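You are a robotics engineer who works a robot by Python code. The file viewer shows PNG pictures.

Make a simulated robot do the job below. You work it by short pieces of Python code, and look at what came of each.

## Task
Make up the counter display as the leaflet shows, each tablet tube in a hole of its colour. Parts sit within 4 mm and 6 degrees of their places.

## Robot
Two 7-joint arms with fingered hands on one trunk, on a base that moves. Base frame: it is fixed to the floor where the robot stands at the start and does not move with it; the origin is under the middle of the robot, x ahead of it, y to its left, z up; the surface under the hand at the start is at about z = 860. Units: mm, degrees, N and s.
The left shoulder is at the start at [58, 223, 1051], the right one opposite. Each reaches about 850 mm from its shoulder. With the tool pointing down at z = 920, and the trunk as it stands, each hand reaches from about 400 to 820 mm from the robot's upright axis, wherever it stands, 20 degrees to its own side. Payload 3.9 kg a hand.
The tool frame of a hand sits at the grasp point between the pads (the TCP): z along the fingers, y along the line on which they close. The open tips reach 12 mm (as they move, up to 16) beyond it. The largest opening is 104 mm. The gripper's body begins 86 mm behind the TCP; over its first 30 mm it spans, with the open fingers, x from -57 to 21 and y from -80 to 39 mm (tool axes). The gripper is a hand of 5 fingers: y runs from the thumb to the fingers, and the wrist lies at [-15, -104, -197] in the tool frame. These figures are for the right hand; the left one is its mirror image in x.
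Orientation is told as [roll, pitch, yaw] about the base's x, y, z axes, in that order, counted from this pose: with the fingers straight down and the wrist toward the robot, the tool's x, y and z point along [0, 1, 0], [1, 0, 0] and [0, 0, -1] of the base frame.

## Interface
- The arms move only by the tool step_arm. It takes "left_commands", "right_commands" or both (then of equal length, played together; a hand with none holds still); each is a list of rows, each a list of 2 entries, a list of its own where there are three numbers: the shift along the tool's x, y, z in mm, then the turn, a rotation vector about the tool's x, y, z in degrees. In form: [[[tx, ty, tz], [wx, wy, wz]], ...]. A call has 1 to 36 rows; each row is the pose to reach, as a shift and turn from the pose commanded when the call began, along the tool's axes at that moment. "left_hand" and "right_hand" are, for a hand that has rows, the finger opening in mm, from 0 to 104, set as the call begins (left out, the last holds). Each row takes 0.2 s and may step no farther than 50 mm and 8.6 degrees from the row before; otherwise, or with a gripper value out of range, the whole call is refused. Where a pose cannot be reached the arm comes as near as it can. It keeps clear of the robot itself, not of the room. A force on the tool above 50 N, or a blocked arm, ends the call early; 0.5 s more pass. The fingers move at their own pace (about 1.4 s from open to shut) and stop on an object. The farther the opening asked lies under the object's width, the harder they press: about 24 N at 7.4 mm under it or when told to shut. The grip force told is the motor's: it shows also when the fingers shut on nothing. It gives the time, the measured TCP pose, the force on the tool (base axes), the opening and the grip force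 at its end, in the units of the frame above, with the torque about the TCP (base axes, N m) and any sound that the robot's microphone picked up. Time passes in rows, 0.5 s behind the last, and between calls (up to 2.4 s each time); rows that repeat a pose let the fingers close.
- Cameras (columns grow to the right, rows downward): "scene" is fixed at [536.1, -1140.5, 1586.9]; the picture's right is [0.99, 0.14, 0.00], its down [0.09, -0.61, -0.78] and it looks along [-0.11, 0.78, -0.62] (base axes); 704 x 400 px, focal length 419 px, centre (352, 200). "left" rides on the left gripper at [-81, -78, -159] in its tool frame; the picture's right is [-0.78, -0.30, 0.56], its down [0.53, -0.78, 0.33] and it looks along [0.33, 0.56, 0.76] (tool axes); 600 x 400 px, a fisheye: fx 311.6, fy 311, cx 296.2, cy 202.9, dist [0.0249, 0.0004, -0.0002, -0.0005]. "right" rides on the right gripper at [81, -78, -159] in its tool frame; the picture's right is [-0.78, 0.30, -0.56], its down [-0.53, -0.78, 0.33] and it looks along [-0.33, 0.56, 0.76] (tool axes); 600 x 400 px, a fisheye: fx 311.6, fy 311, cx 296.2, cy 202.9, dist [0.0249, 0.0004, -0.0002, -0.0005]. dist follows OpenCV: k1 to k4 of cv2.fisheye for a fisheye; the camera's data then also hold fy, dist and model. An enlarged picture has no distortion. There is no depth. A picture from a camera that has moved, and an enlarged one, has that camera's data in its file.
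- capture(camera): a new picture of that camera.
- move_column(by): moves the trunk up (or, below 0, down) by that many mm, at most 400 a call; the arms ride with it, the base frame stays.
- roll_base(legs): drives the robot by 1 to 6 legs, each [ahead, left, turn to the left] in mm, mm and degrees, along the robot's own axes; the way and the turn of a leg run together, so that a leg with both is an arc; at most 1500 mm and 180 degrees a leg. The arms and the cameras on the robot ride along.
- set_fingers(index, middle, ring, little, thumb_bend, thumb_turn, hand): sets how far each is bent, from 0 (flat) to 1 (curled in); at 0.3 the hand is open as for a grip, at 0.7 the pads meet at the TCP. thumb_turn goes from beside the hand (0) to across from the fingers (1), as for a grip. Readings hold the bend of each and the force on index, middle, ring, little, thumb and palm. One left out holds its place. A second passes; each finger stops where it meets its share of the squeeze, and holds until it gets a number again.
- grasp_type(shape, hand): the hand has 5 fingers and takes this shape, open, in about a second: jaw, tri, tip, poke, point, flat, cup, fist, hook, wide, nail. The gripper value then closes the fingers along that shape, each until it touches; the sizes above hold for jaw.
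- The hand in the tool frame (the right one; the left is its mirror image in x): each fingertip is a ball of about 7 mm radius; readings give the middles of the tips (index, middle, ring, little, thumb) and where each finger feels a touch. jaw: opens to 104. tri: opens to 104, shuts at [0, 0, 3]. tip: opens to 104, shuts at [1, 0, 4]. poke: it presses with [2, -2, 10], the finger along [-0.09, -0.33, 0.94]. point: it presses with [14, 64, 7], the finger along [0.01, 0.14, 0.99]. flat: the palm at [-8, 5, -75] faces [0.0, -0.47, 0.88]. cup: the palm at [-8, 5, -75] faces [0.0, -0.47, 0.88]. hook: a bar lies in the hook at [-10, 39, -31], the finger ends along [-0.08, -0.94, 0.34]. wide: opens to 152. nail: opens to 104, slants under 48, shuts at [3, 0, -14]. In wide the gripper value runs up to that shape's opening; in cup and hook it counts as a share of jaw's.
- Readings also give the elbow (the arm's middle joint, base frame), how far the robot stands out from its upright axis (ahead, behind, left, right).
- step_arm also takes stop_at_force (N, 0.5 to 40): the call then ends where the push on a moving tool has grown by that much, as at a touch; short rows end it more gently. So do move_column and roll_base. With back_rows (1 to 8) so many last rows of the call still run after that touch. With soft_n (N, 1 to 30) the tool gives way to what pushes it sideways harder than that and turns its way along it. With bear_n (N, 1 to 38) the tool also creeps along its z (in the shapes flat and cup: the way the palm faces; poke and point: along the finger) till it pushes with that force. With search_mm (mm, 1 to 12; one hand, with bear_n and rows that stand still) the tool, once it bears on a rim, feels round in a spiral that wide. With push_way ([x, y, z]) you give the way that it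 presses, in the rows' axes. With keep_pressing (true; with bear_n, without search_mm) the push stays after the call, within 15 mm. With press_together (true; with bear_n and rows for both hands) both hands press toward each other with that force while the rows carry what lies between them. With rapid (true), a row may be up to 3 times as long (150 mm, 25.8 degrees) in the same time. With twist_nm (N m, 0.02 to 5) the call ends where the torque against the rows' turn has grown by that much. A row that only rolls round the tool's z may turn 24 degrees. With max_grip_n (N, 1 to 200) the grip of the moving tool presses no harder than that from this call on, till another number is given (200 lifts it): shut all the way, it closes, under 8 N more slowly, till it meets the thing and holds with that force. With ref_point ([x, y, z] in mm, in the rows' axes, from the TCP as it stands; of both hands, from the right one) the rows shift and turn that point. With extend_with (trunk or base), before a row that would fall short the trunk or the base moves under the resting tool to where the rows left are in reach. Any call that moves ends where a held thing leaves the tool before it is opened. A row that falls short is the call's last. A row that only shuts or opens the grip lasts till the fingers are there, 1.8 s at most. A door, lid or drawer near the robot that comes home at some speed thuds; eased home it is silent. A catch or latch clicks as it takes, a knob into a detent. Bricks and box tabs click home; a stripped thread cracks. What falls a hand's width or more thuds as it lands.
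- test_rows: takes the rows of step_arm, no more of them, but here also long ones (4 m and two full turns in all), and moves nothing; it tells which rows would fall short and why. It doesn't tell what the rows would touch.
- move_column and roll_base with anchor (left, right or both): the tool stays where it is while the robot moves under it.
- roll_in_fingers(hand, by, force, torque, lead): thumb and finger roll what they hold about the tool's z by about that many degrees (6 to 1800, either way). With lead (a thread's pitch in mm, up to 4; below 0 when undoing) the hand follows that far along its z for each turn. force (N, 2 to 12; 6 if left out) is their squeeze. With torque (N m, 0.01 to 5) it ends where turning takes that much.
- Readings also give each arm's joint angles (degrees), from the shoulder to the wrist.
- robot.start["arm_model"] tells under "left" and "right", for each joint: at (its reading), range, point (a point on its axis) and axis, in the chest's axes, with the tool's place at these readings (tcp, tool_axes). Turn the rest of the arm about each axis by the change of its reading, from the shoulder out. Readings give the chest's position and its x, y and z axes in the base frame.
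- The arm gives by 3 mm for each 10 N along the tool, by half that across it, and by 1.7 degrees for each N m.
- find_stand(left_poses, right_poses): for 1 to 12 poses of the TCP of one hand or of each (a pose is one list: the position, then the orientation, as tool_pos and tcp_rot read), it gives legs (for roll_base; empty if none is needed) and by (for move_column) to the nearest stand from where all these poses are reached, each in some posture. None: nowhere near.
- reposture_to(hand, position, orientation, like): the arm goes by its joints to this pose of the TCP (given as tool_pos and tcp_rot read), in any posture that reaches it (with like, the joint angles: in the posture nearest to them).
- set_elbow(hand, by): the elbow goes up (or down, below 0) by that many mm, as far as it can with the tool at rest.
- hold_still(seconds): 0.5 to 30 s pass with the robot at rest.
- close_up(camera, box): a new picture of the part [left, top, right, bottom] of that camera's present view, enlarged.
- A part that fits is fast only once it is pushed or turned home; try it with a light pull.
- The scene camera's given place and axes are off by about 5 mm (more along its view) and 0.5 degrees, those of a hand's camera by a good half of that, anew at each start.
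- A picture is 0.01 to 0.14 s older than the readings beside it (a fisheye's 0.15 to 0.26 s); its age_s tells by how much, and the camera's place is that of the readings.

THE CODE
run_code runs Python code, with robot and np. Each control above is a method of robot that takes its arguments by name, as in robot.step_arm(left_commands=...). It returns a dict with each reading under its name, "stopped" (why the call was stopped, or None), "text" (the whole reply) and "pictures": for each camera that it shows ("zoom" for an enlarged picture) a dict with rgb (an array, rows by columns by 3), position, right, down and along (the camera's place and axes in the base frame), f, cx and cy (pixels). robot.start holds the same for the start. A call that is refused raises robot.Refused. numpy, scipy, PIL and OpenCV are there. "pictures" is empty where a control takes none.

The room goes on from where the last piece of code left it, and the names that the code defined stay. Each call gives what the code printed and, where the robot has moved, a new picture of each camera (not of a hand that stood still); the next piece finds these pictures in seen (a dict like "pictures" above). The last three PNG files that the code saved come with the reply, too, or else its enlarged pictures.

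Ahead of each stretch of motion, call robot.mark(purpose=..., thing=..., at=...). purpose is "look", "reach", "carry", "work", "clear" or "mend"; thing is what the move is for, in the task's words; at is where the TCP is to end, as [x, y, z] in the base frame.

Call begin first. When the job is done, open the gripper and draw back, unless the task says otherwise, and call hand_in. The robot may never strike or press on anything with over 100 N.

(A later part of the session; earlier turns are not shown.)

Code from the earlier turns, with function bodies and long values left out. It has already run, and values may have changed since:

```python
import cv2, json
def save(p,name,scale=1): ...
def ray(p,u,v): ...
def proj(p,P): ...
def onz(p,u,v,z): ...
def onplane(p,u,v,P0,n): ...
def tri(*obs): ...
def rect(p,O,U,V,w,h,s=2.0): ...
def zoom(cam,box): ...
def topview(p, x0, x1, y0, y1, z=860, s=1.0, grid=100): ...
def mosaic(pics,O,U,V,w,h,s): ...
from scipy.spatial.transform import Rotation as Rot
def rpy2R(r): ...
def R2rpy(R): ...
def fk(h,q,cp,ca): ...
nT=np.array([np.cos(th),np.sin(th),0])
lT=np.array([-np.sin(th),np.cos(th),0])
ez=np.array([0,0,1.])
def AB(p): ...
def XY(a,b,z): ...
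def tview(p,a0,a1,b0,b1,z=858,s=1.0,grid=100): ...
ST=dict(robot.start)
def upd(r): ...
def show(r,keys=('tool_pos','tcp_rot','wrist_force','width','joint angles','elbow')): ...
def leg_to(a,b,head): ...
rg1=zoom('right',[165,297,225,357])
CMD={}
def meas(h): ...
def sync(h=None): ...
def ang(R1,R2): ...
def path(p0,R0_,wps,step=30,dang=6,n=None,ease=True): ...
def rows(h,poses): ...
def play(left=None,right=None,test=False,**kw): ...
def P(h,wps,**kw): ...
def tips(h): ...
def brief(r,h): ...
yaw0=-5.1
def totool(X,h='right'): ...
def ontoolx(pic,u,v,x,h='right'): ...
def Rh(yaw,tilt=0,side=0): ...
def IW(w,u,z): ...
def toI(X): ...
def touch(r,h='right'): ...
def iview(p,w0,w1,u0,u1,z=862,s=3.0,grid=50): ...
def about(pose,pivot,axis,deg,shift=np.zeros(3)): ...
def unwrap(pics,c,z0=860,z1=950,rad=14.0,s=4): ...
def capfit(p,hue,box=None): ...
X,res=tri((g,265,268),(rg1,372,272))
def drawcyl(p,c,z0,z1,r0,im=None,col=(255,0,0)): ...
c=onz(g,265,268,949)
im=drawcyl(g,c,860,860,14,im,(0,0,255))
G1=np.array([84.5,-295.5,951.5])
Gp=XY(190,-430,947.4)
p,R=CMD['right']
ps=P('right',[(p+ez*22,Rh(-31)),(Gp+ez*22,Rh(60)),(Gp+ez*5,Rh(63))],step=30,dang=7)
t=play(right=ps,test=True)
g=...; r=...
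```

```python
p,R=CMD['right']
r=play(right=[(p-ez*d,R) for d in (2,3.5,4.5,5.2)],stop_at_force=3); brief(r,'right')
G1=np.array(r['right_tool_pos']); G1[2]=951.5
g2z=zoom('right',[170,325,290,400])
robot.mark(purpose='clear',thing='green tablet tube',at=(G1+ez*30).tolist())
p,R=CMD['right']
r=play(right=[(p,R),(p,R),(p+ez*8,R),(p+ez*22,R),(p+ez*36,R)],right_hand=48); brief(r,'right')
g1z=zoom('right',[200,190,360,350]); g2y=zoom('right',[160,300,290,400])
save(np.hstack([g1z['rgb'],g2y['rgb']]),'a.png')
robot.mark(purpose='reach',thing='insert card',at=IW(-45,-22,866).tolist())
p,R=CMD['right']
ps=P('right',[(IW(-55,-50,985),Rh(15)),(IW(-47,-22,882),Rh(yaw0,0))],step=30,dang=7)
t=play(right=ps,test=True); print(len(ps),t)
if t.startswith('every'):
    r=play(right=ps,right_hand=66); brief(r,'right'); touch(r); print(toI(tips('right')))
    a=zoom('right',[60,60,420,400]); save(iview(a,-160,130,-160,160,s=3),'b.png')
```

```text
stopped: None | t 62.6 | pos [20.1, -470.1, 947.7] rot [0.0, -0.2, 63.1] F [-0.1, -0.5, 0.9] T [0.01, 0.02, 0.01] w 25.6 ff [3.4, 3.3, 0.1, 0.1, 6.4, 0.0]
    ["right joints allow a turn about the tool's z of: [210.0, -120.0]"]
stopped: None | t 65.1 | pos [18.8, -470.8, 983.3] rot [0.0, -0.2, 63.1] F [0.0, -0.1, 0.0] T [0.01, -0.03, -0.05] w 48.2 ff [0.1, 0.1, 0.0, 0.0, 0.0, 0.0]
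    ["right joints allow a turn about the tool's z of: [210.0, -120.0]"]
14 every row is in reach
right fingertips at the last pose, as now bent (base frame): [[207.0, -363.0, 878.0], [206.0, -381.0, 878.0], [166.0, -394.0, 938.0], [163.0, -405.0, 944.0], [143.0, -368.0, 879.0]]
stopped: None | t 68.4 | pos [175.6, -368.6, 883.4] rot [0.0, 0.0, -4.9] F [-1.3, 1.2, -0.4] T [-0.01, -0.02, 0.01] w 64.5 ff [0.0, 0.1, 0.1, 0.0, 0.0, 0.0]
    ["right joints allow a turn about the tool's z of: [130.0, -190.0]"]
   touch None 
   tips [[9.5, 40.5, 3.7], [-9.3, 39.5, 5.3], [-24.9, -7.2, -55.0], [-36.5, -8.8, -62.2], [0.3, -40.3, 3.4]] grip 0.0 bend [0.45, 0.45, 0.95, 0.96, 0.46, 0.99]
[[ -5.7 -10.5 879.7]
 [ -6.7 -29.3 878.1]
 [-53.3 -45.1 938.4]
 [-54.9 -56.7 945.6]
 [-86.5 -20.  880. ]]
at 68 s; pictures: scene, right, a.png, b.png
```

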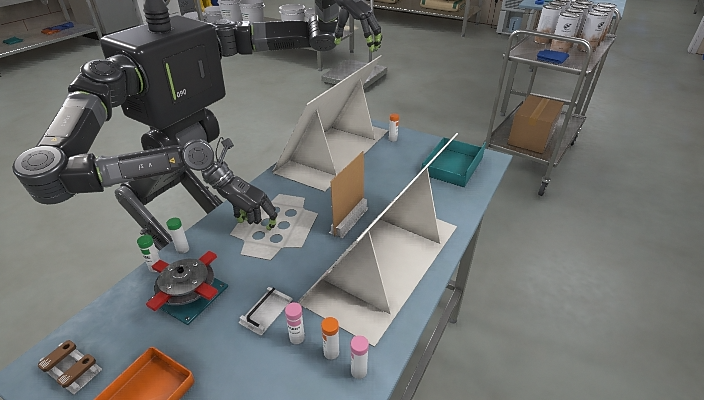

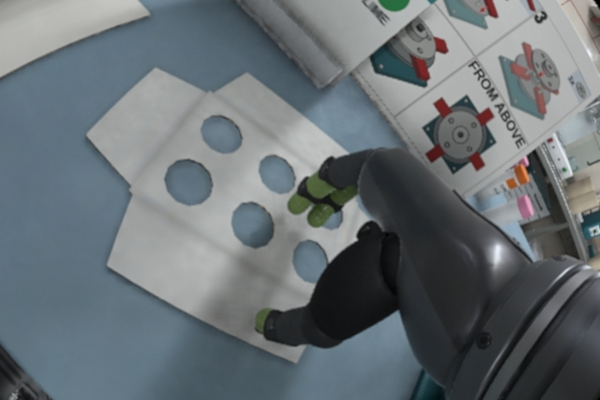

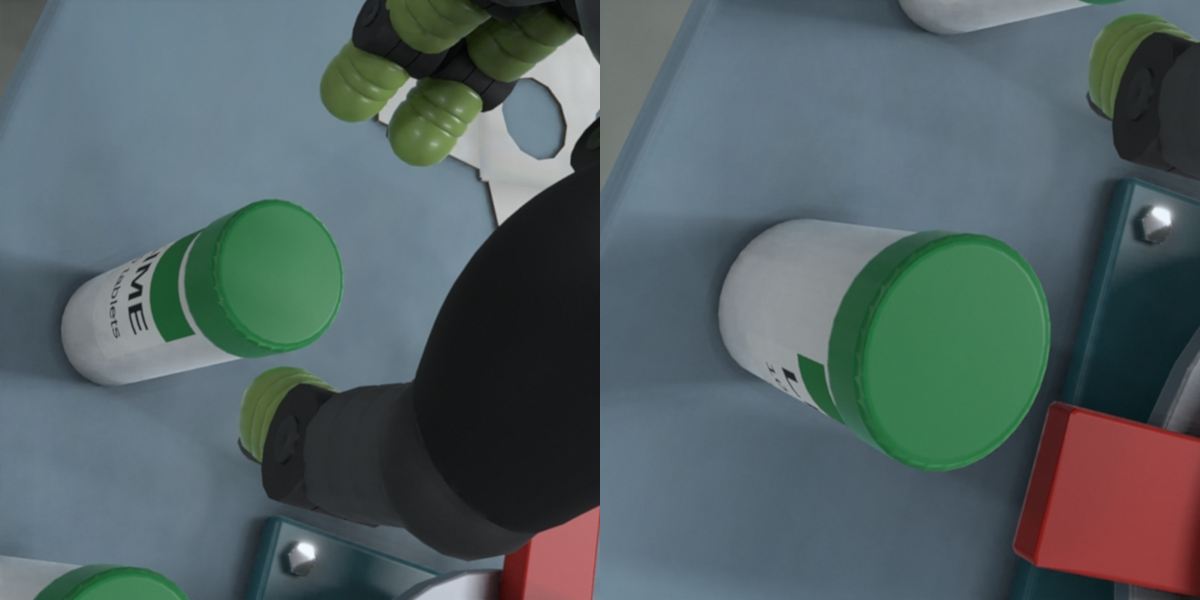

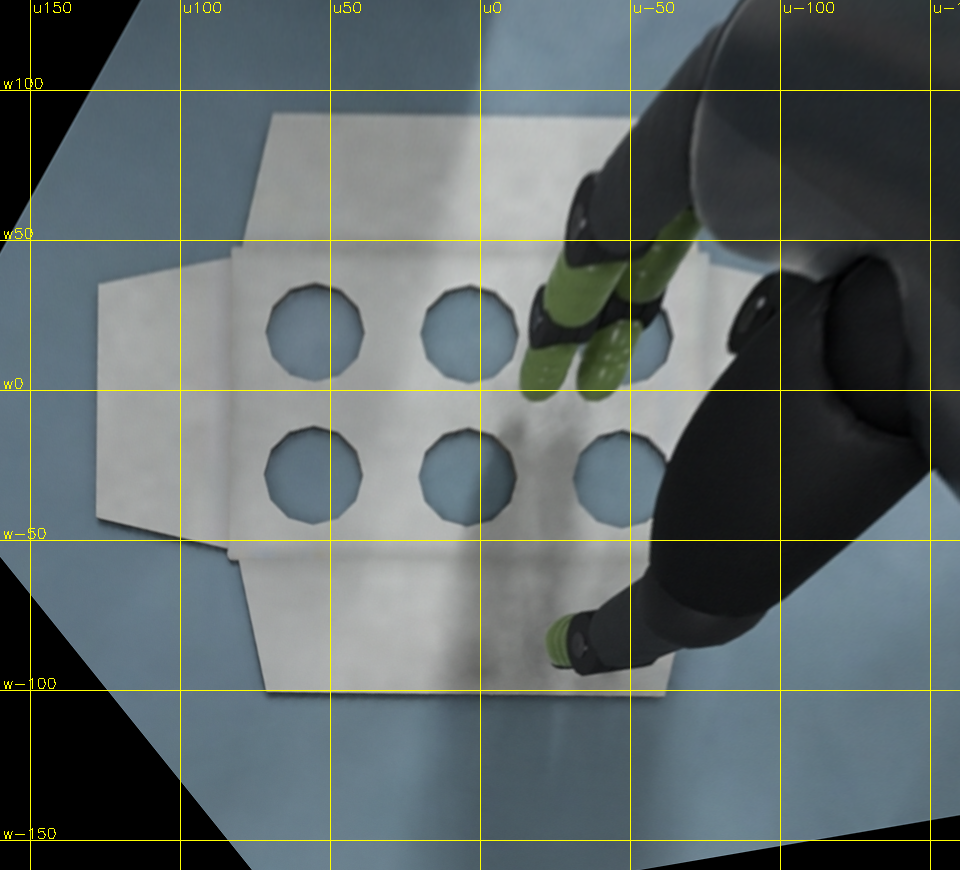

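```python
r=upd(robot.roll_base(legs=[[-75,0,0]],anchor='right')); show(r); sync()
IC=IW(-4.8,3.8,862); Iyaw=yaw0-0.3
p,R=CMD['right']
q=(IW(-46,-23,870),Rh(yaw0,0,-3))
r=play(right=P('right',[q],n=2)+[q]*4,bear_n=7); brief(r,'right'); touch(r)
```

```text
stopped: None t 70.5
left {'tool_pos': [304.8, 88.3, 1204.4], 'tcp_rot': [-0.2, 0.1, -21.8], 'wrist_force': [-0.4, -0.2, -0.3], 'width': 103.7, 'joint angles': [91.4, 37.2, -37.7, 94.4, 59.2, -115.2, 36.1], 'elbow': [158.4, 326.3, 1163.4]}
right {'tool_pos': [175.7, -368.8, 883.4], 'tcp_rot': [0.1, 0.1, -4.7], 'wrist_force': [0.5, 0.2, -0.5], 'width': 64.5, 'joint angles': [72.5, 50.9, -75.2, 95.9, 58.7, -57.3, 32.0], 'elbow': [-218.9, -466.2, 1083.4]}
base [-265.9, 47.9, -21.7] chest [-277.2, 55.3, 1160.3] travel [-274.0, 117.0] 
stopped: None | t 72.2 | pos [176.2, -370.8, 874.5] rot [-2.7, -0.4, -5.3] F [-2.4, 1.4, 8.6] T [0.08, -0.07, 0.07] w 69.1 ff [5.4, 0.1, 0.0, 0.0, 2.7, 0.0]
    ["right joints allow a turn about the tool's z of: [160.0, -120.0]"]
   touch [[13.0, 43.1, 11.9], None, None, None, [4.6, -45.5, 12.0]] 
   tips [[9.2, 39.9, 5.1], [-9.3, 39.5, 5.3], [-24.9, -7.2, -55.0], [-36.5, -8.8, -62.2], [0.3, -40.3, 3.4]] grip 9.2 bend [0.44, 0.45, 0.95, 0.96, 0.43, 0.99]
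at 72 s; pictures: scene, right, left
```

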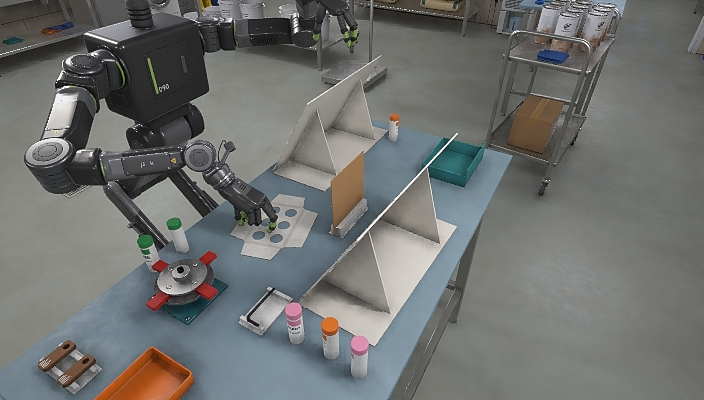

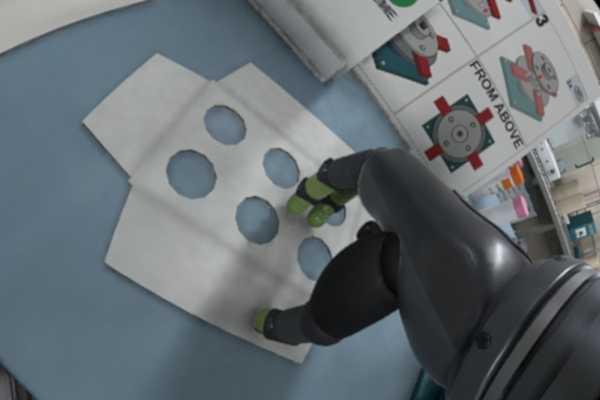

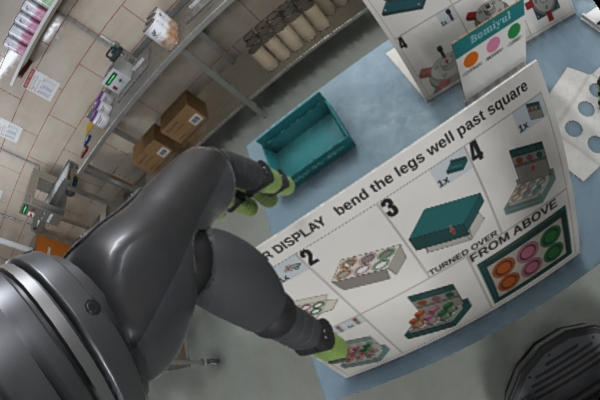

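```python
robot.mark(purpose='carry',thing='insert card, to the table edge',at=XY(190,-270,874).tolist())
p,R=CMD['right']
ICt=XY(231,-247,862); dy=-21.6-Iyaw
def slide(pose,c0,c1,dy,f):
    return about(pose,c0,ez,dy*f,(c1-c0)*f)
fs=[0.02,0.07,0.15,0.27,0.41,0.55,0.69,0.81,0.9,0.96,1.0,1.0]
ps=[slide((p,R),IC,ICt,dy,f) for f in fs]
r=play(right=ps,bear_n=7,push_way=(R.T@-ez).tolist()); brief(r,'right'); touch(r); print(AB(tips('right')))
a=zoom('right',[60,40,420,400]); save(tview(a,100,400,-420,-80,z=862,s=3,grid=50),'a.png')
```

```text
stopped: stopped in row 7 (right hand): the held thing left the tool; the commanded pose is now the measured one | t 74.1 | pos [133.4, -352.1, 874.6] rot [-2.9, -0.2, -12.3] F [-0.5, 0.0, -0.3] T [0.02, 0.01, -0.01] w 67.8 ff [0.2, 0.0, 0.0, 0.0, 0.1, 0.0]
    ["right joints allow a turn about the tool's z of: [130.0, -190.0]", 'stopped in row 7 (right hand): the held thing left the tool; the commanded pose is now the measured one']
   touch None 
   tips [[9.3, 39.7, 3.8], [-9.3, 39.5, 5.3], [-24.9, -7.2, -55.0], [-36.2, -8.0, -61.6], [0.3, -43.1, 2.7]] grip 0.1 bend [0.45, 0.45, 0.95, 0.97, 0.43, 0.99]
[[ 291.4 -262.9  870.5]
 [ 294.2 -281.3  869.9]
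 [ 249.9 -301.3  930.8]
 [ 250.9 -312.2  937.9]
 [ 211.1 -285.1  871.7]]
at 74 s; pictures: scene, right, a.png
```

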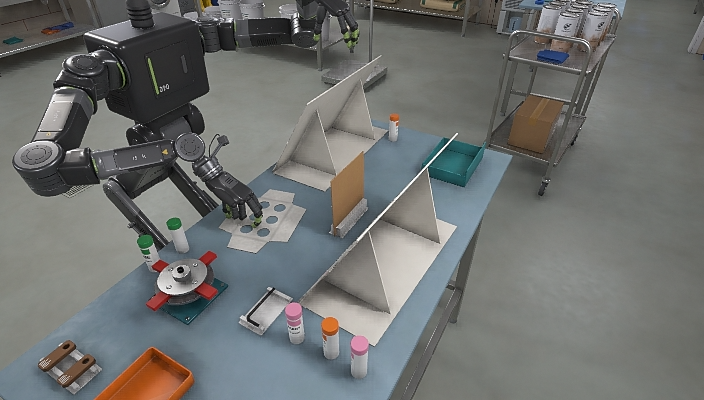

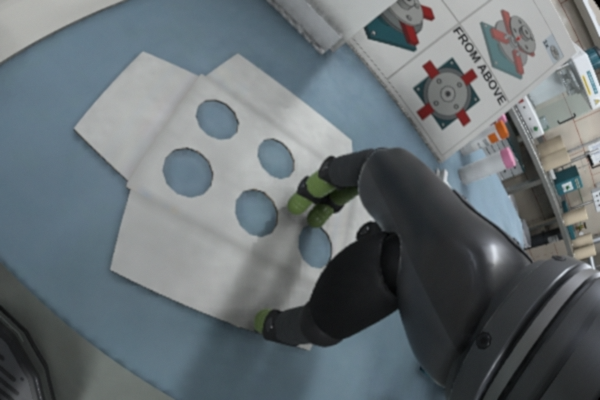

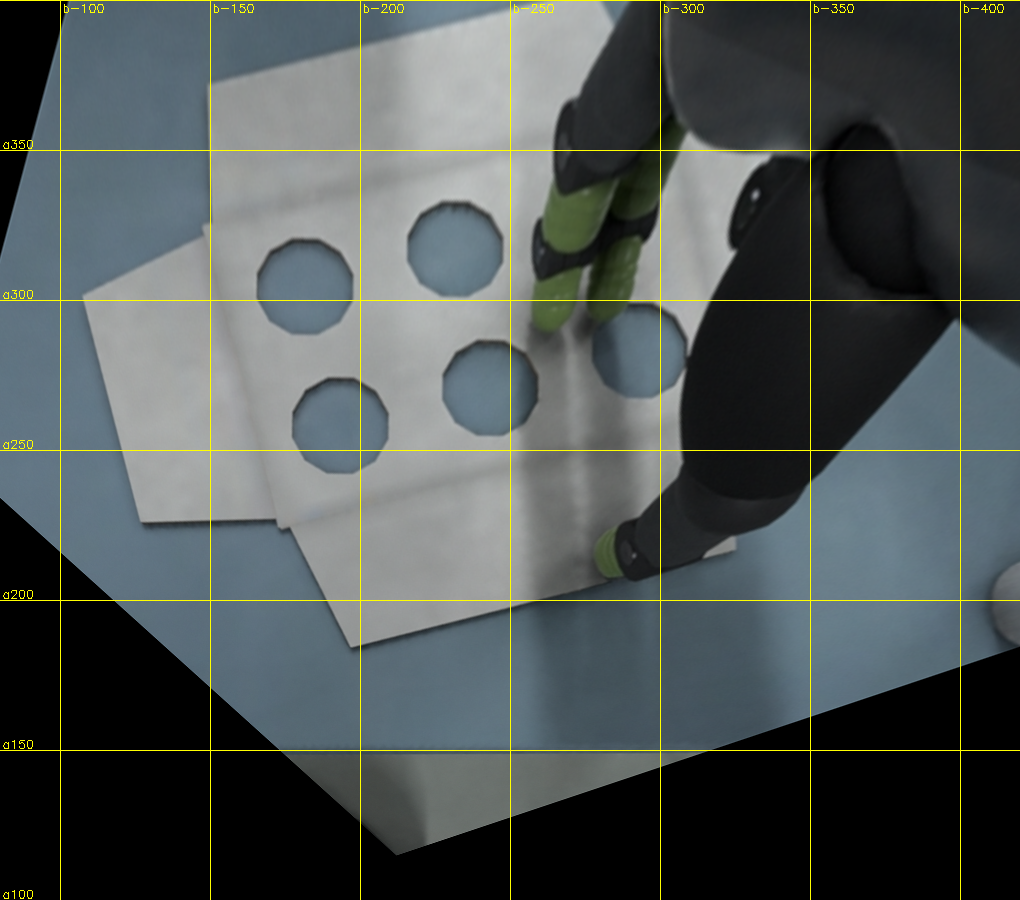

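```python
def dirs(yaw): 
    w=np.array([np.cos(np.radians(yaw)),np.sin(np.radians(yaw)),0]); return w,np.array([-w[1],w[0],0])
IC=XY(294,-237.5,862); Iyaw=-21.6+14.3
w_,u_=dirs(Iyaw)
p,R=CMD['right']
q=(p+w_*6+ez*0.5,Rh(-12,0,0))
r=play(right=[q,q,(q[0]-ez*2,q[1]),(q[0]-ez*3.5,q[1]),(q[0]-ez*4,q[1])],right_hand=70,max_grip_n=200); brief(r,'right'); touch(r)
```

```text
stopped: None | t 75.4 | pos [139.3, -353.7, 873.7] rot [0.0, -0.3, -12.2] F [-0.3, 0.3, 5.5] T [-0.01, 0.07, -0.03] w 69.7 ff [0.1, 2.6, 0.0, 0.0, 3.4, 0.0]
    ["right joints allow a turn about the tool's z of: [140.0, -190.0]"]
   touch [None, [-11.6, 41.0, 11.8], None, None, [4.0, -49.5, 10.7]] 
   tips [[9.6, 42.4, 3.3], [-8.9, 41.0, 3.8], [-24.9, -7.2, -55.0], [-36.2, -8.0, -61.6], [0.5, -42.4, 3.5]] grip 0.2 bend [0.43, 0.44, 0.95, 0.96, 0.43, 0.99]
at 75 s; pictures: scene, right
```

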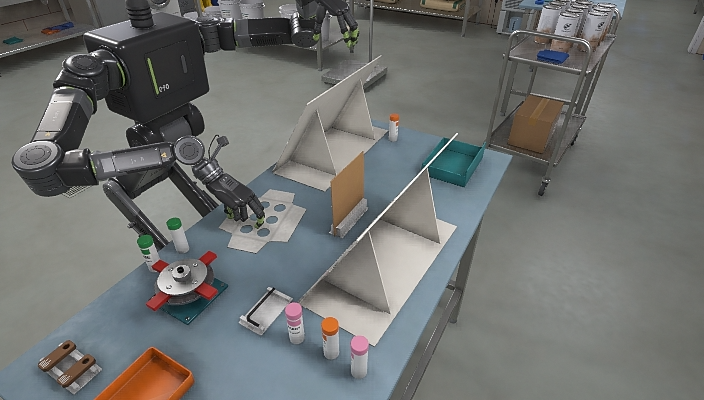

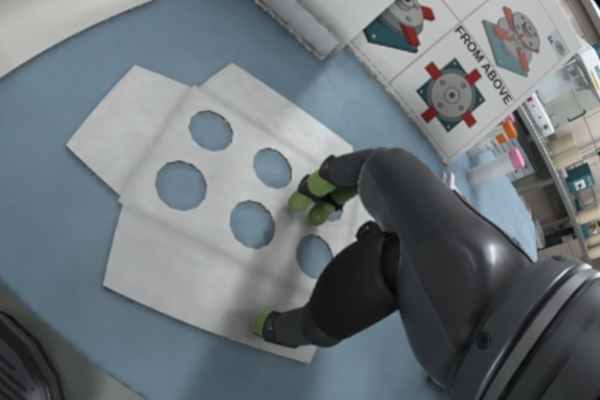

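```python
p,R=CMD['right']; p=p-ez*0.7
ICt=XY(238,-245,862); dy=-21.6-Iyaw
fs=[0.03,0.1,0.2,0.32,0.45,0.58,0.7,0.81,0.9,0.96,1.0]
ps=[slide((p,R),IC,ICt,dy,f) for f in fs]
r=play(right=ps); brief(r,'right'); touch(r); print(AB(tips('right')))
a=zoom('right',[60,40,420,400]); save(tview(a,100,400,-420,-80,z=862,s=3,grid=50),'a.png')
```

```text
stopped: None | t 78.0 | pos [82.1, -326.7, 871.8] rot [0.1, -1.1, -26.4] F [2.0, -1.0, 5.4] T [-0.16, -0.22, 0.0] w 70.6 ff [0.0, 5.9, 0.1, 0.1, 0.2, 0.1]
    ["right joints allow a turn about the tool's z of: [100.0, -230.0]"]
   touch [None, [-3.6, 43.5, 11.2], None, None, None] 
   tips [[9.6, 42.4, 3.3], [-7.9, 41.9, 4.3], [-24.9, -7.2, -55.0], [-36.2, -8.0, -61.6], [0.3, -43.4, 2.9]] grip 0.0 bend [0.43, 0.42, 0.95, 0.96, 0.43, 0.99]
[[ 239.7 -267.5  869.3]
 [ 237.8 -284.9  868.3]
 [ 186.3 -297.8  926.6]
 [ 184.4 -308.9  933.2]
 [ 153.4 -269.6  868.1]]
at 78 s; pictures: scene, right, a.png
```

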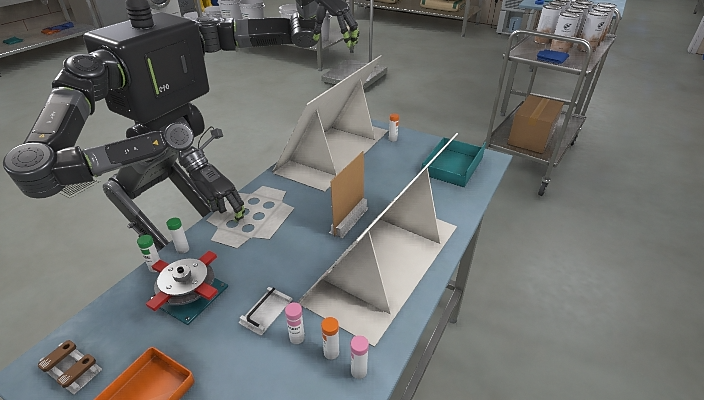

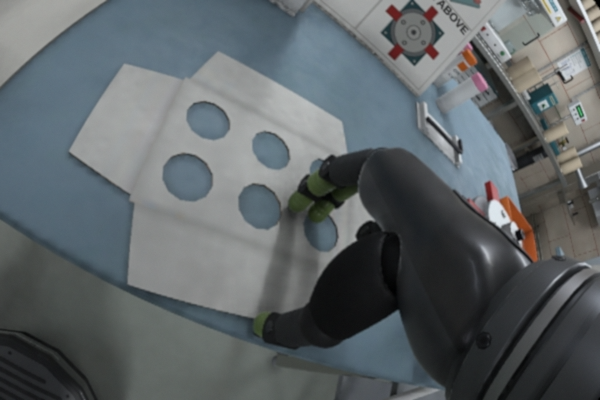

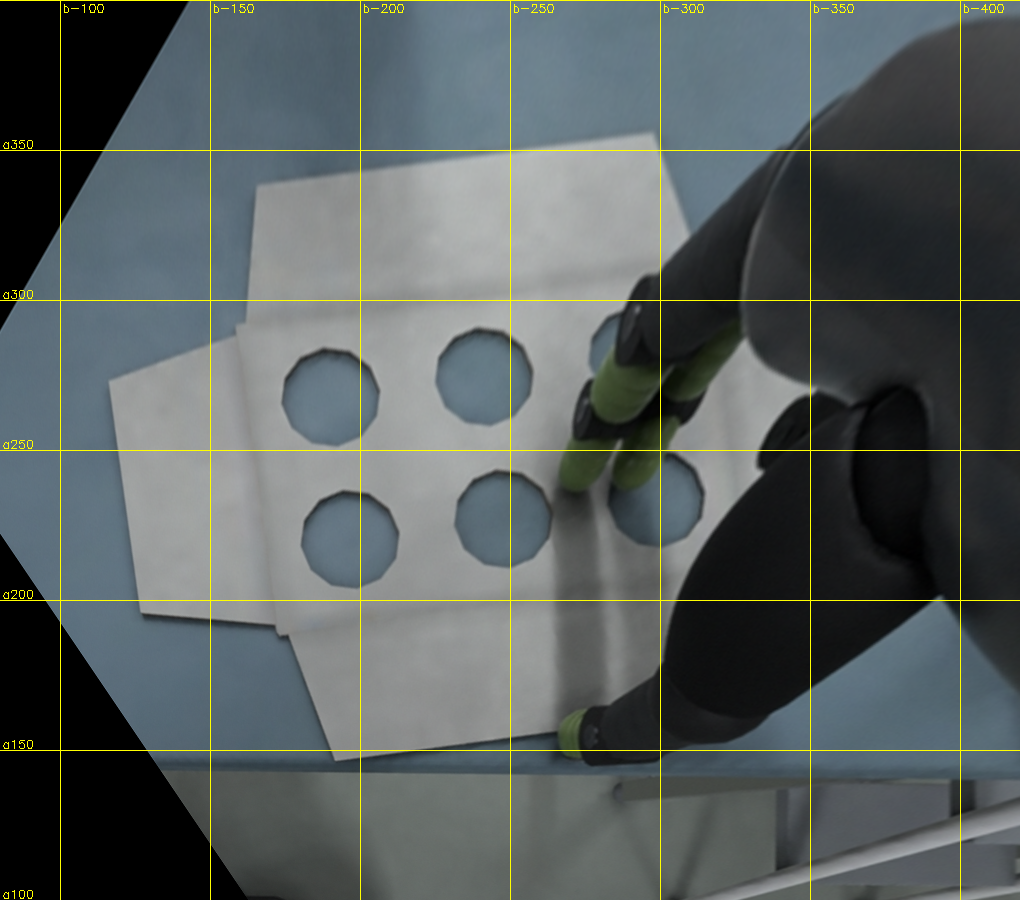

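```python
p,R=CMD['right']
ps=[(p-nT*d+lT*1.5*d/22,R) for d in (2,6,11,16,20,22)]
r=play(right=ps); brief(r,'right'); touch(r); print(AB(tips('right')))
a=zoom('right',[60,40,420,400]); save(tview(a,100,400,-420,-80,z=862,s=3,grid=50),'a.png')
```

```text
stopped: None | t 79.6 | pos [61.7, -316.6, 873.0] rot [0.1, -1.1, -26.4] F [1.4, -0.6, 5.9] T [-0.13, -0.24, -0.01] w 69.8 ff [0.0, 6.3, 0.1, 0.1, 0.0, 0.1]
    ["right joints allow a turn about the tool's z of: [100.0, -230.0]"]
   touch [None, [-4.5, 42.4, 11.9], None, None, None] 
   tips [[9.6, 42.4, 3.3], [-8.4, 42.0, 4.2], [-24.9, -7.2, -55.0], [-36.2, -8.0, -61.6], [0.3, -43.4, 2.9]] grip 0.0 bend [0.43, 0.43, 0.95, 0.96, 0.43, 0.99]
[[ 217.  -265.6  870.5]
 [ 215.1 -283.5  869.6]
 [ 163.6 -295.9  927.8]
 [ 161.7 -307.1  934.4]
 [ 130.8 -267.7  869.3]]
at 80 s; pictures: scene, right, a.png
```

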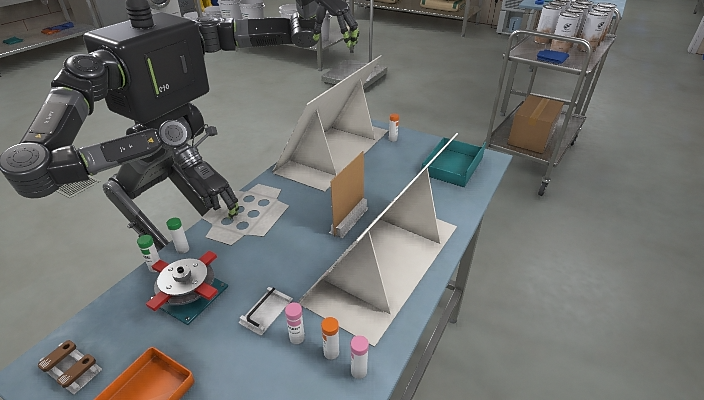

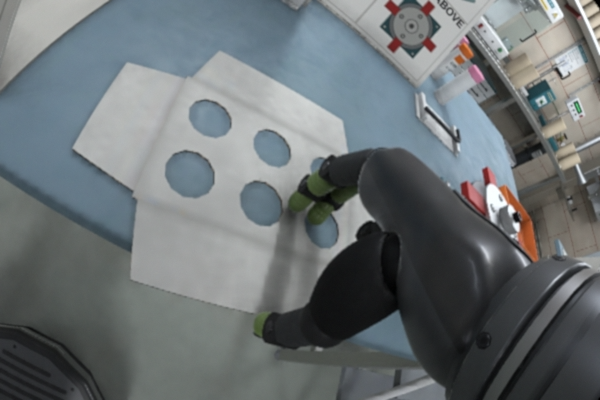

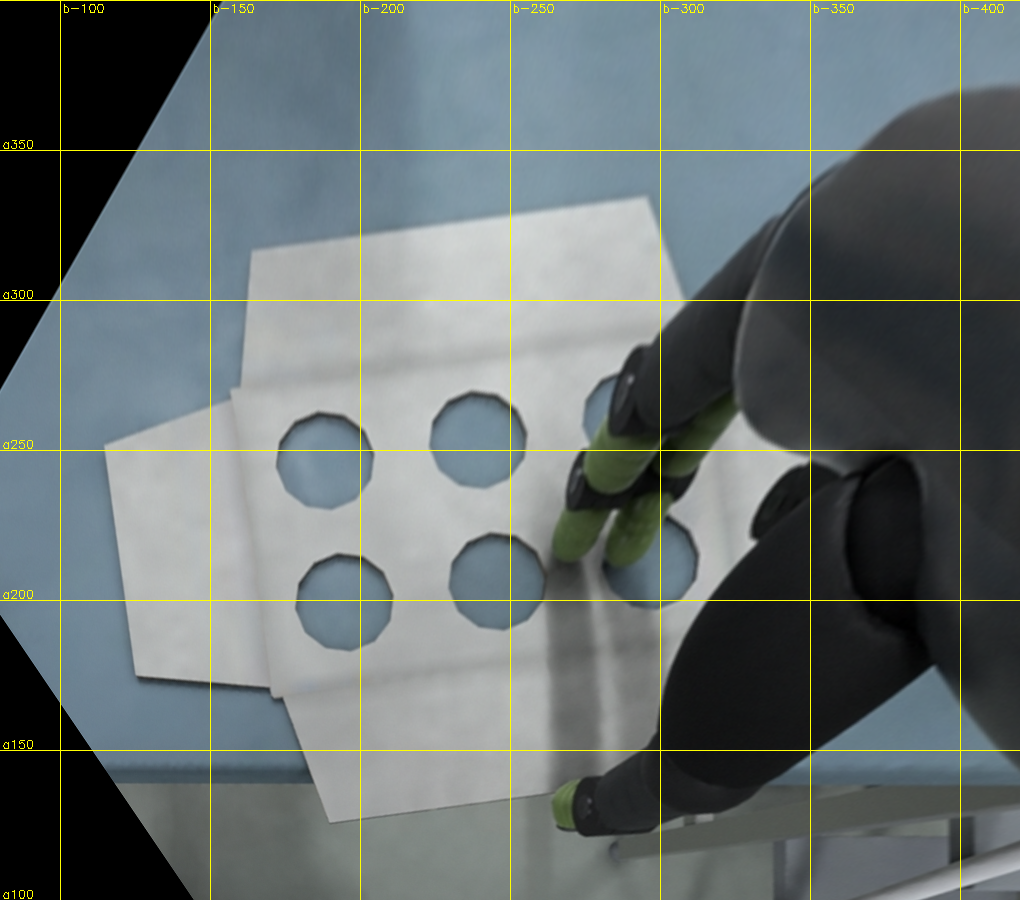

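```python
IC=XY(230,-242,860); Iyaw=-14.3
def foldframe(IC,yaw,half,uoff):
    w,u=dirs(yaw); return dict(O=np.array([IC[0],IC[1],860.])-half*w+uoff*u,w=w,u=u,yaw=yaw)
def toF(FF,X): X=np.asarray(X)-FF['O']; return np.stack([X@FF['w'],X@FF['u'],X[...,2]],-1)
def Ftool(o): return np.array([o/2+7.5+np.interp(o,[25,50,70,90],[-1,0.5,2,4.5]),np.interp(o,[25,70,90],[12,11.8,10.5])])
def Ttool(o): return np.array([-(o/2+7.5),3.0])
def foldpose(FF,T,F,side=0):
    d=np.array(F,float)-np.array(T,float); L=np.linalg.norm(d)
    os_=np.linspace(5,104,400); Ls=[np.linalg.norm(Ftool(o)-Ttool(o)) for o in os_]; o=float(np.interp(L,Ls,os_))
    dt=Ftool(o)-Ttool(o); pitch=np.degrees(np.arctan2(-d[1],d[0])-np.arctan2(dt[1],dt[0]))
    R=Rh(FF['yaw'],pitch,side); p=FF['O']+F[0]*FF['w']+F[1]*ez-R@np.array([0,*Ftool(o)])
    return (p,R),o,pitch
FF=foldframe(IC,Iyaw,52.3,-26)
robot.mark(purpose='reach',thing='insert card, near leg',at=(FF['O']+ez*10).tolist())
q,o,pt=foldpose(FF,(-57,-2),(56,2)); print(o,pt,toF(FF,q[0]))
p,R=CMD['right']
ps=[(p+ez*9,R)]
r=play(right=ps)
ps=P('right',[(q[0]+ez*5,q[1])],n=3)+[(q[0]+ez*2,q[1]),q,q]
r=play(right=ps,right_hand=round(o)); brief(r,'right'); touch(r); print(toF(FF,tips('right')))
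n5=zoom('right',[210,280,330,400]); n4=zoom('right',[250,130,380,260]); save(np.hstack([n4['rgb'],n5['rgb']]),'a.png')
```

```text
93.32176204281824 -5.830551952848495 [-3.4 -0.   6.5]
stopped: None | t 81.8 | pos [63.9, -321.2, 866.2] rot [-0.2, -6.5, -14.5] F [-0.8, 0.2, 4.3] T [-0.1, -0.19, 0.01] w 93.3 ff [0.1, 3.6, 0.0, 0.1, 0.0, 0.0]
    ["right joints allow a turn about the tool's z of: [110.0, -220.0]"]
   touch [None, [-10.3, 56.0, 13.0], None, None, None] 
   tips [[9.1, 52.0, 4.0], [-9.0, 54.0, 4.2], [-24.9, -7.2, -55.0], [-36.2, -8.0, -61.6], [0.9, -54.8, 2.8]] grip 0.0 bend [0.34, 0.34, 0.95, 0.96, 0.34, 0.98]
[[ 48.3   8.7   8.1]
 [ 50.3  -9.4   8.2]
 [-17.3 -24.9  60.1]
 [-18.9 -36.1  66.6]
 [-58.    0.9  -2.8]]
at 82 s; pictures: scene, right, a.png
```

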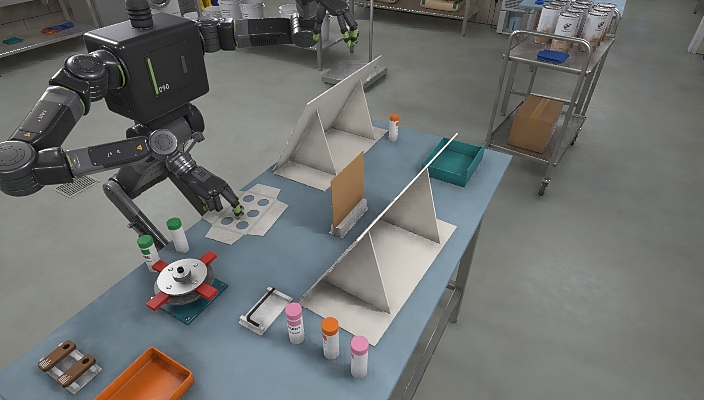

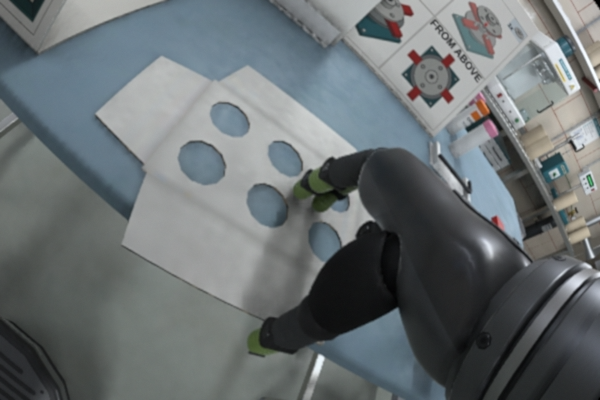

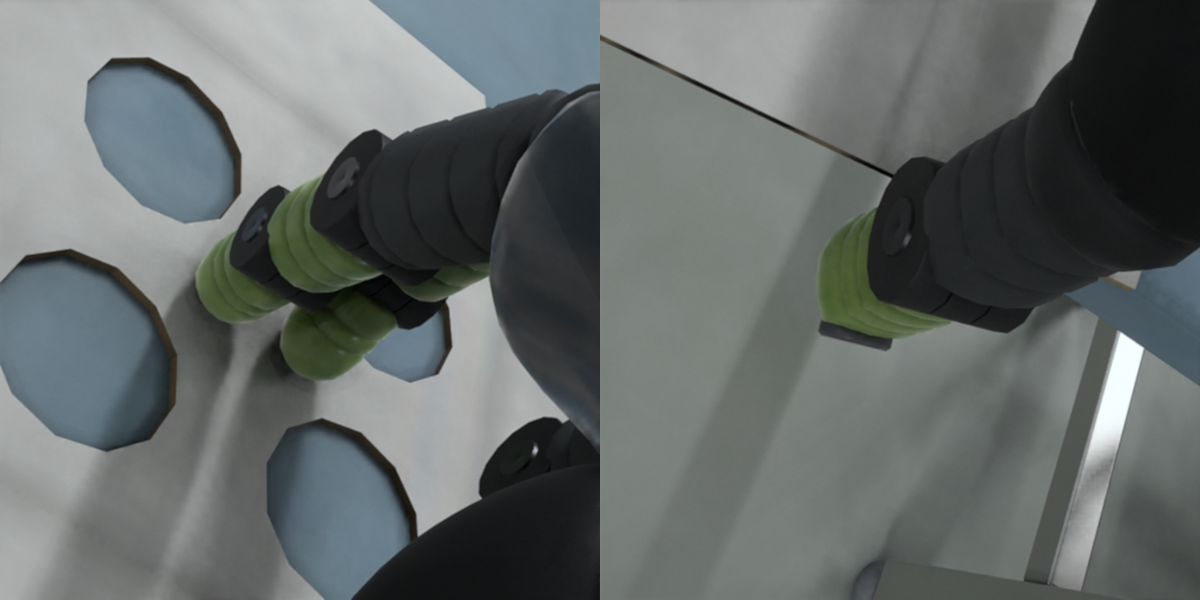

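```python
robot.mark(purpose='work',thing='fold the near leg of the insert',at=(FF['O']+30*FF['w']+ez*25).tolist())
p,R=CMD['right']
q=about((p,R),p,FF['u'],1.5,FF['w']*3-ez*2)
r=play(right=[q]*6,right_hand=84,bear_n=18,push_way=(R.T@-ez).tolist()); brief(r,'right'); touch(r); print(toF(FF,tips('right')))
n5=zoom('right',[210,280,330,400]); n4=zoom('right',[250,130,380,260]); save(np.hstack([n4['rgb'],n5['rgb']]),'a.png')
```

```text
stopped: None | t 83.5 | pos [68.2, -320.3, 867.7] rot [-0.1, -6.2, -14.2] F [-5.0, 1.6, 15.9] T [-0.26, -0.64, -0.02] w 77.6 ff [1.4, 14.5, 0.0, 0.0, 0.1, 0.0]
    ["right joints allow a turn about the tool's z of: [110.0, -220.0]"]
   touch [[12.8, 49.3, 10.9], [-9.5, 41.0, 9.8], None, None, None] 
   tips [[8.5, 46.3, 3.7], [-8.2, 42.4, 1.8], [-24.4, -6.6, -62.2], [-36.7, -7.2, -66.9], [0.0, -46.5, 4.4]] grip 0.2 bend [0.4, 0.44, 1.0, 1.0, 0.39, 0.99]
[[ 46.5  10.3   9. ]
 [ 42.5  -6.4  10.5]
 [-13.1 -22.6  68.9]
 [-14.2 -34.9  73.5]
 [-45.6   1.6  -1.7]]
at 84 s; pictures: scene, right, a.png
```

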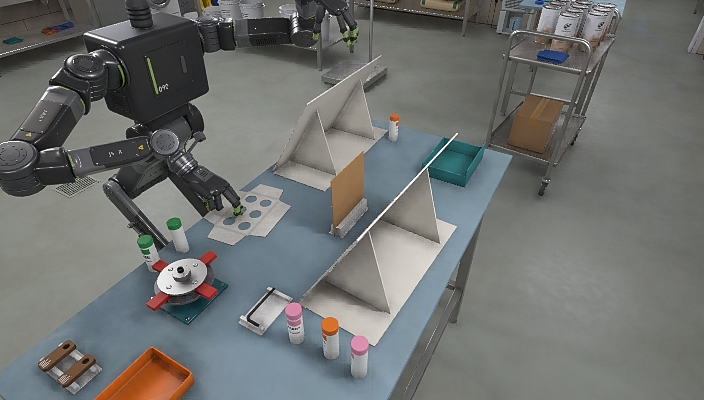

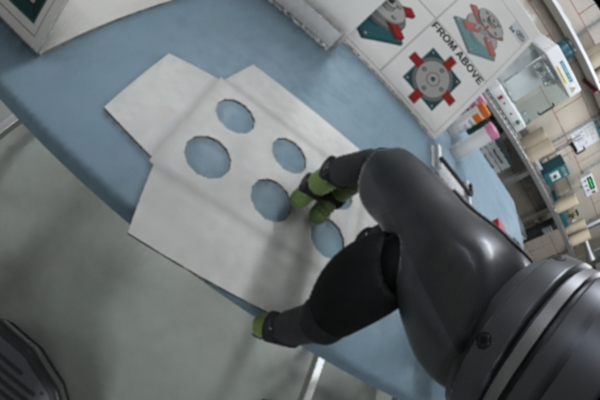

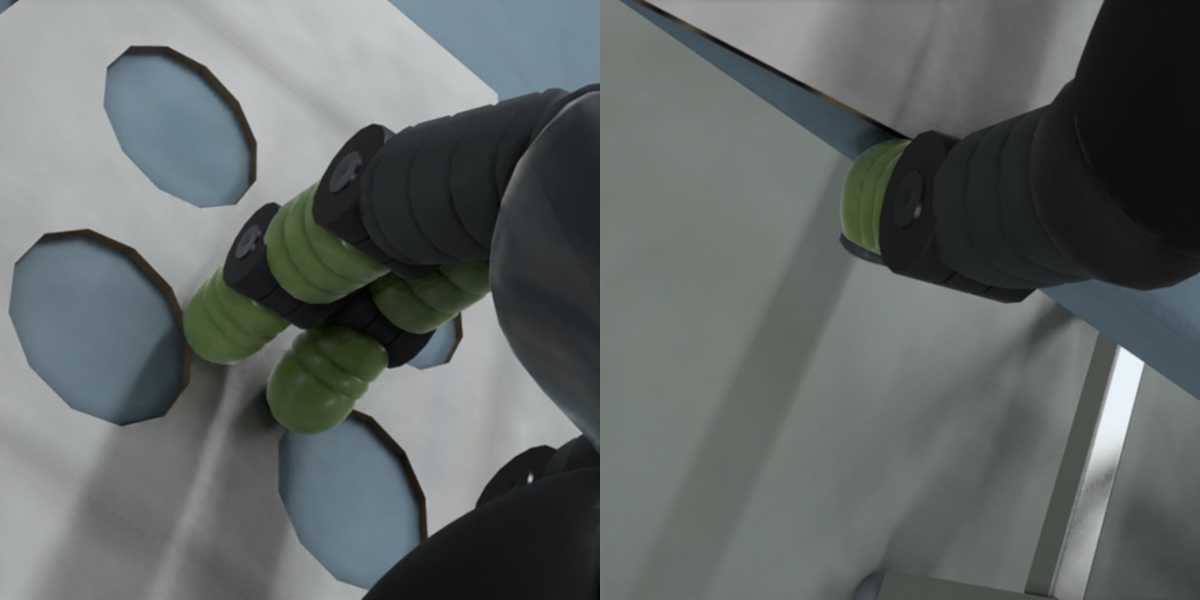

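```python
def find_holes(p,z=862,c=None,half=130,s=3.0):
    # returns centres (base frame) of the blue holes in the white deck
    O=np.array([c[0]+half,c[1]+half,z]); im=rect(p,O,[0,-1,0],[-1,0,0],2*half,2*half,s)
    f=im.astype(float); m=((f[...,2]-f[...,0])/(f.sum(-1)+1)>0.035).astype(np.uint8)
    m=cv2.morphologyEx(m,cv2.MORPH_OPEN,np.ones((3,3)))
    cs,_=cv2.findContours(m,cv2.RETR_CCOMP,cv2.CHAIN_APPROX_NONE); out=[]
    for k in cs:
        A=cv2.contourArea(k)/s/s; (u,v),rr=cv2.minEnclosingCircle(k)
        if 620<A<900 and rr/s<18: out.append((O[0]-v/s,O[1]-u/s,A))
    return np.array(out)
robot.mark(purpose='mend',thing='insert card, near leg',at=(FF['O']+26*FF['u']+10*FF['w']+ez*10).tolist())
sync('right'); p,R=CMD['right']
r=play(right=P('right',[(p+ez*16-FF['w']*3,R),(p+ez*20+FF['u']*25+FF['w']*6,Rh(Iyaw,-4))],n=4),right_hand=100,max_grip_n=10); sync('right')
r=upd(robot.grasp_type(shape='tip',hand='right')); brief(r,'right'); touch(r); print(toF(FF,tips('right')))
a=zoom('right',[60,40,420,400]); save(tview(a,100,400,-420,-80,z=862,s=3,grid=50),'a.png')
H=find_holes(a,c=IC); print(AB(np.c_[H[:,:2],0*H[:,0]]),H[:,2])
```

```text
stopped: None | t 85.9 | pos [80.5, -298.9, 877.7] rot [0.2, -2.4, -14.5] F [0.4, 0.6, 0.2] T [0.02, 0.02, -0.04] w 104.1 ff [0.0, 0.1, 0.0, 0.1, 0.0, 0.0]
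   touch None 
   tips [[2.6, 57.9, 3.0], [-10.1, -1.8, -42.9], [-25.6, -6.7, -55.1], [-36.2, -9.6, -61.8], [0.2, -58.6, 2.1]] grip 0.1 bend [0.3, 0.9, 0.95, 0.96, 0.3, 0.98]
[[ 64.7  27.9  17.1]
 [  3.1  15.3  60.5]
 [ -2.3  -0.3  72.4]
 [ -5.6 -10.9  78.9]
 [-51.7  25.9  13.1]]
[[ 229.1 -241.5    0. ]
 [ 222.1 -190.2    0. ]
 [ 277.  -235.3    0. ]
 [ 269.8 -183.9    0. ]] [763.6 773.1 650.3 771.2]
at 86 s; pictures: scene, right, a.png
```

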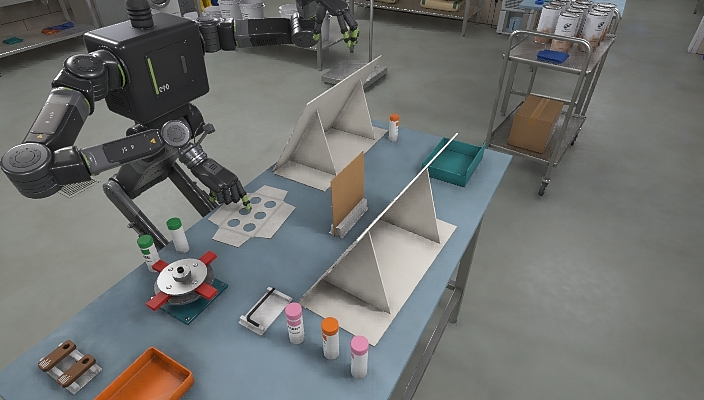

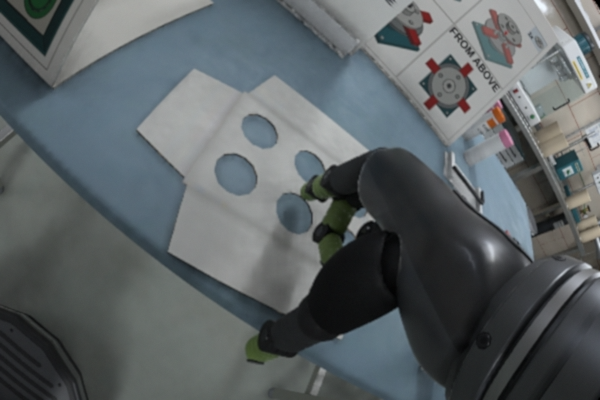

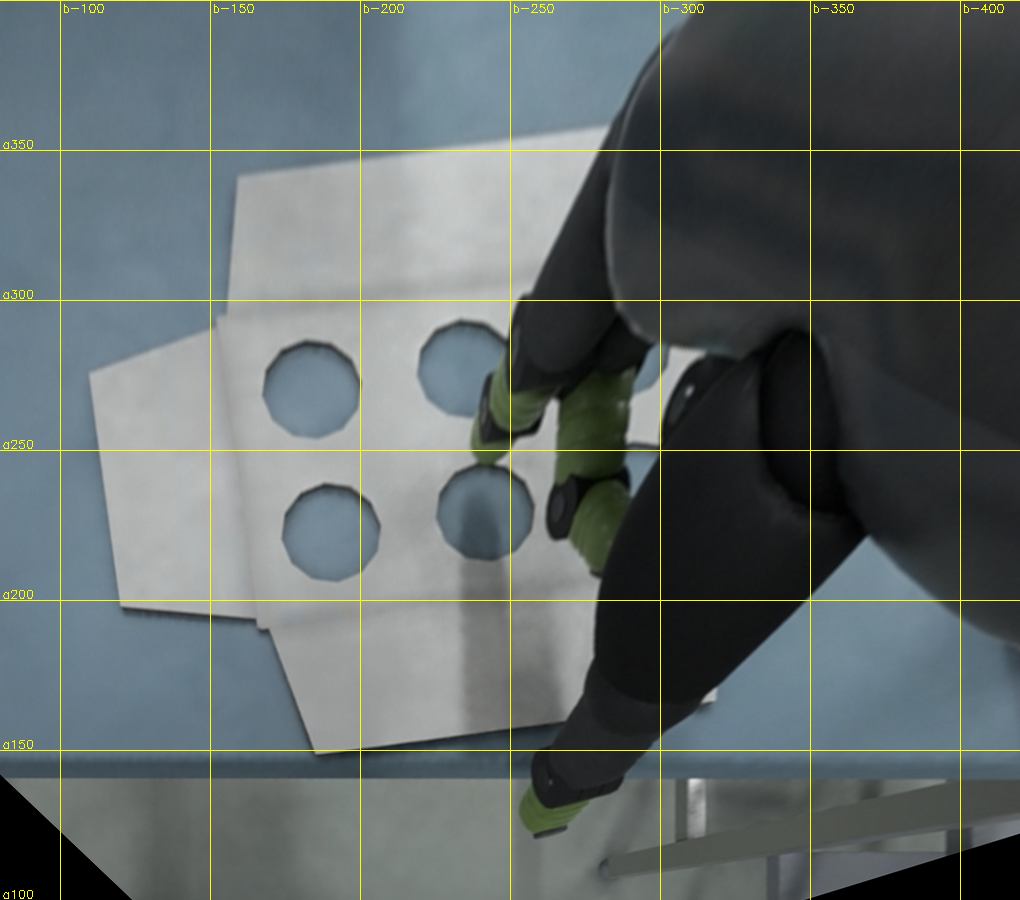

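```python
def insert_pose(H,IC,Iyaw):
    # fit the 2x3 hole pattern; Iyaw = heading of the short axis
    c=np.array(IC[:2],float); y=Iyaw
    M=np.array([[i*24.0,j*51.8] for i in(-1,1) for j in(-1,0,1)])
    for it in range(4):
        Q=Rot.from_euler('z',y,degrees=True).as_matrix()[:2,:2]; W=c+M@Q.T
        idx=[np.argmin(np.linalg.norm(W-h[:2],axis=1)) for h in H]; A=M[idx]; B=H[:,:2]
        a0,b0=A.mean(0),B.mean(0); S=(A-a0).T@(B-b0); y=np.degrees(np.arctan2(S[0,1]-S[1,0],S[0,0]+S[1,1]))
        Q=Rot.from_euler('z',y,degrees=True).as_matrix()[:2,:2]; c=b0-Q@a0
    return np.array([*c,860.]),y,np.abs(c+A@Q.T-B).max()
IC,Iyaw,e=insert_pose(H,XY(253,-238,860),-14); print(AB(IC),Iyaw,e)
FF=foldframe(IC,Iyaw,52.3,0)
def tippose(FF,x,z,pitch,tip):
    R=Rh(FF['yaw']-np.degrees(np.arctan2(tip[0],tip[1]*2)),pitch); return (FF['O']+x*FF['w']+z*ez-R@np.array(tip),R)
tip=np.array([2.6,57.9,3.0])
robot.mark(purpose='carry',thing='insert card, to the table edge',at=(FF['O']-20*FF['w']+ez*5).tolist())
q0=tippose(FF,60,13,2,tip); q1=tippose(FF,60,4.5,2,tip)
ps=P('right',[q0],n=2)+[tippose(FF,60,8,2,tip),q1,q1]
r=play(right=ps); brief(r,'right'); touch(r); print(toF(FF,tips('right')))
n4=zoom('right',[250,130,380,260]); save(n4,'a.png')
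```

```text
[ 253.  -238.4  860. ] -13.946655001472498 0.19590348065850094
stopped: None | t 87.4 | pos [97.8, -304.6, 869.1] rot [0.0, 1.9, -15.4] F [1.0, 0.3, 1.1] T [0.0, -0.09, 0.0] w 99.1 ff [1.3, 0.0, 0.0, 0.0, 0.0, 0.0]
    ["right joints allow a turn about the tool's z of: [120.0, -210.0]"]
   touch [[0.6, 59.1, 6.7], None, None, None, None] 
   tips [[-0.2, 59.2, 1.5], [-8.6, -3.6, -46.5], [-25.6, -6.7, -55.1], [-36.2, -9.6, -61.8], [-0.1, -60.5, 1.3]] grip 0.1 bend [0.3, 0.93, 0.95, 0.96, 0.33, 0.98]
[[ 60.8  -3.8   5.6]
 [ -0.6 -10.7  55.7]
 [ -3.8 -27.6  64.4]
 [ -6.8 -38.1  71.2]
 [-58.8  -0.7   9.8]]
at 87 s; pictures: scene, right, a.png
```

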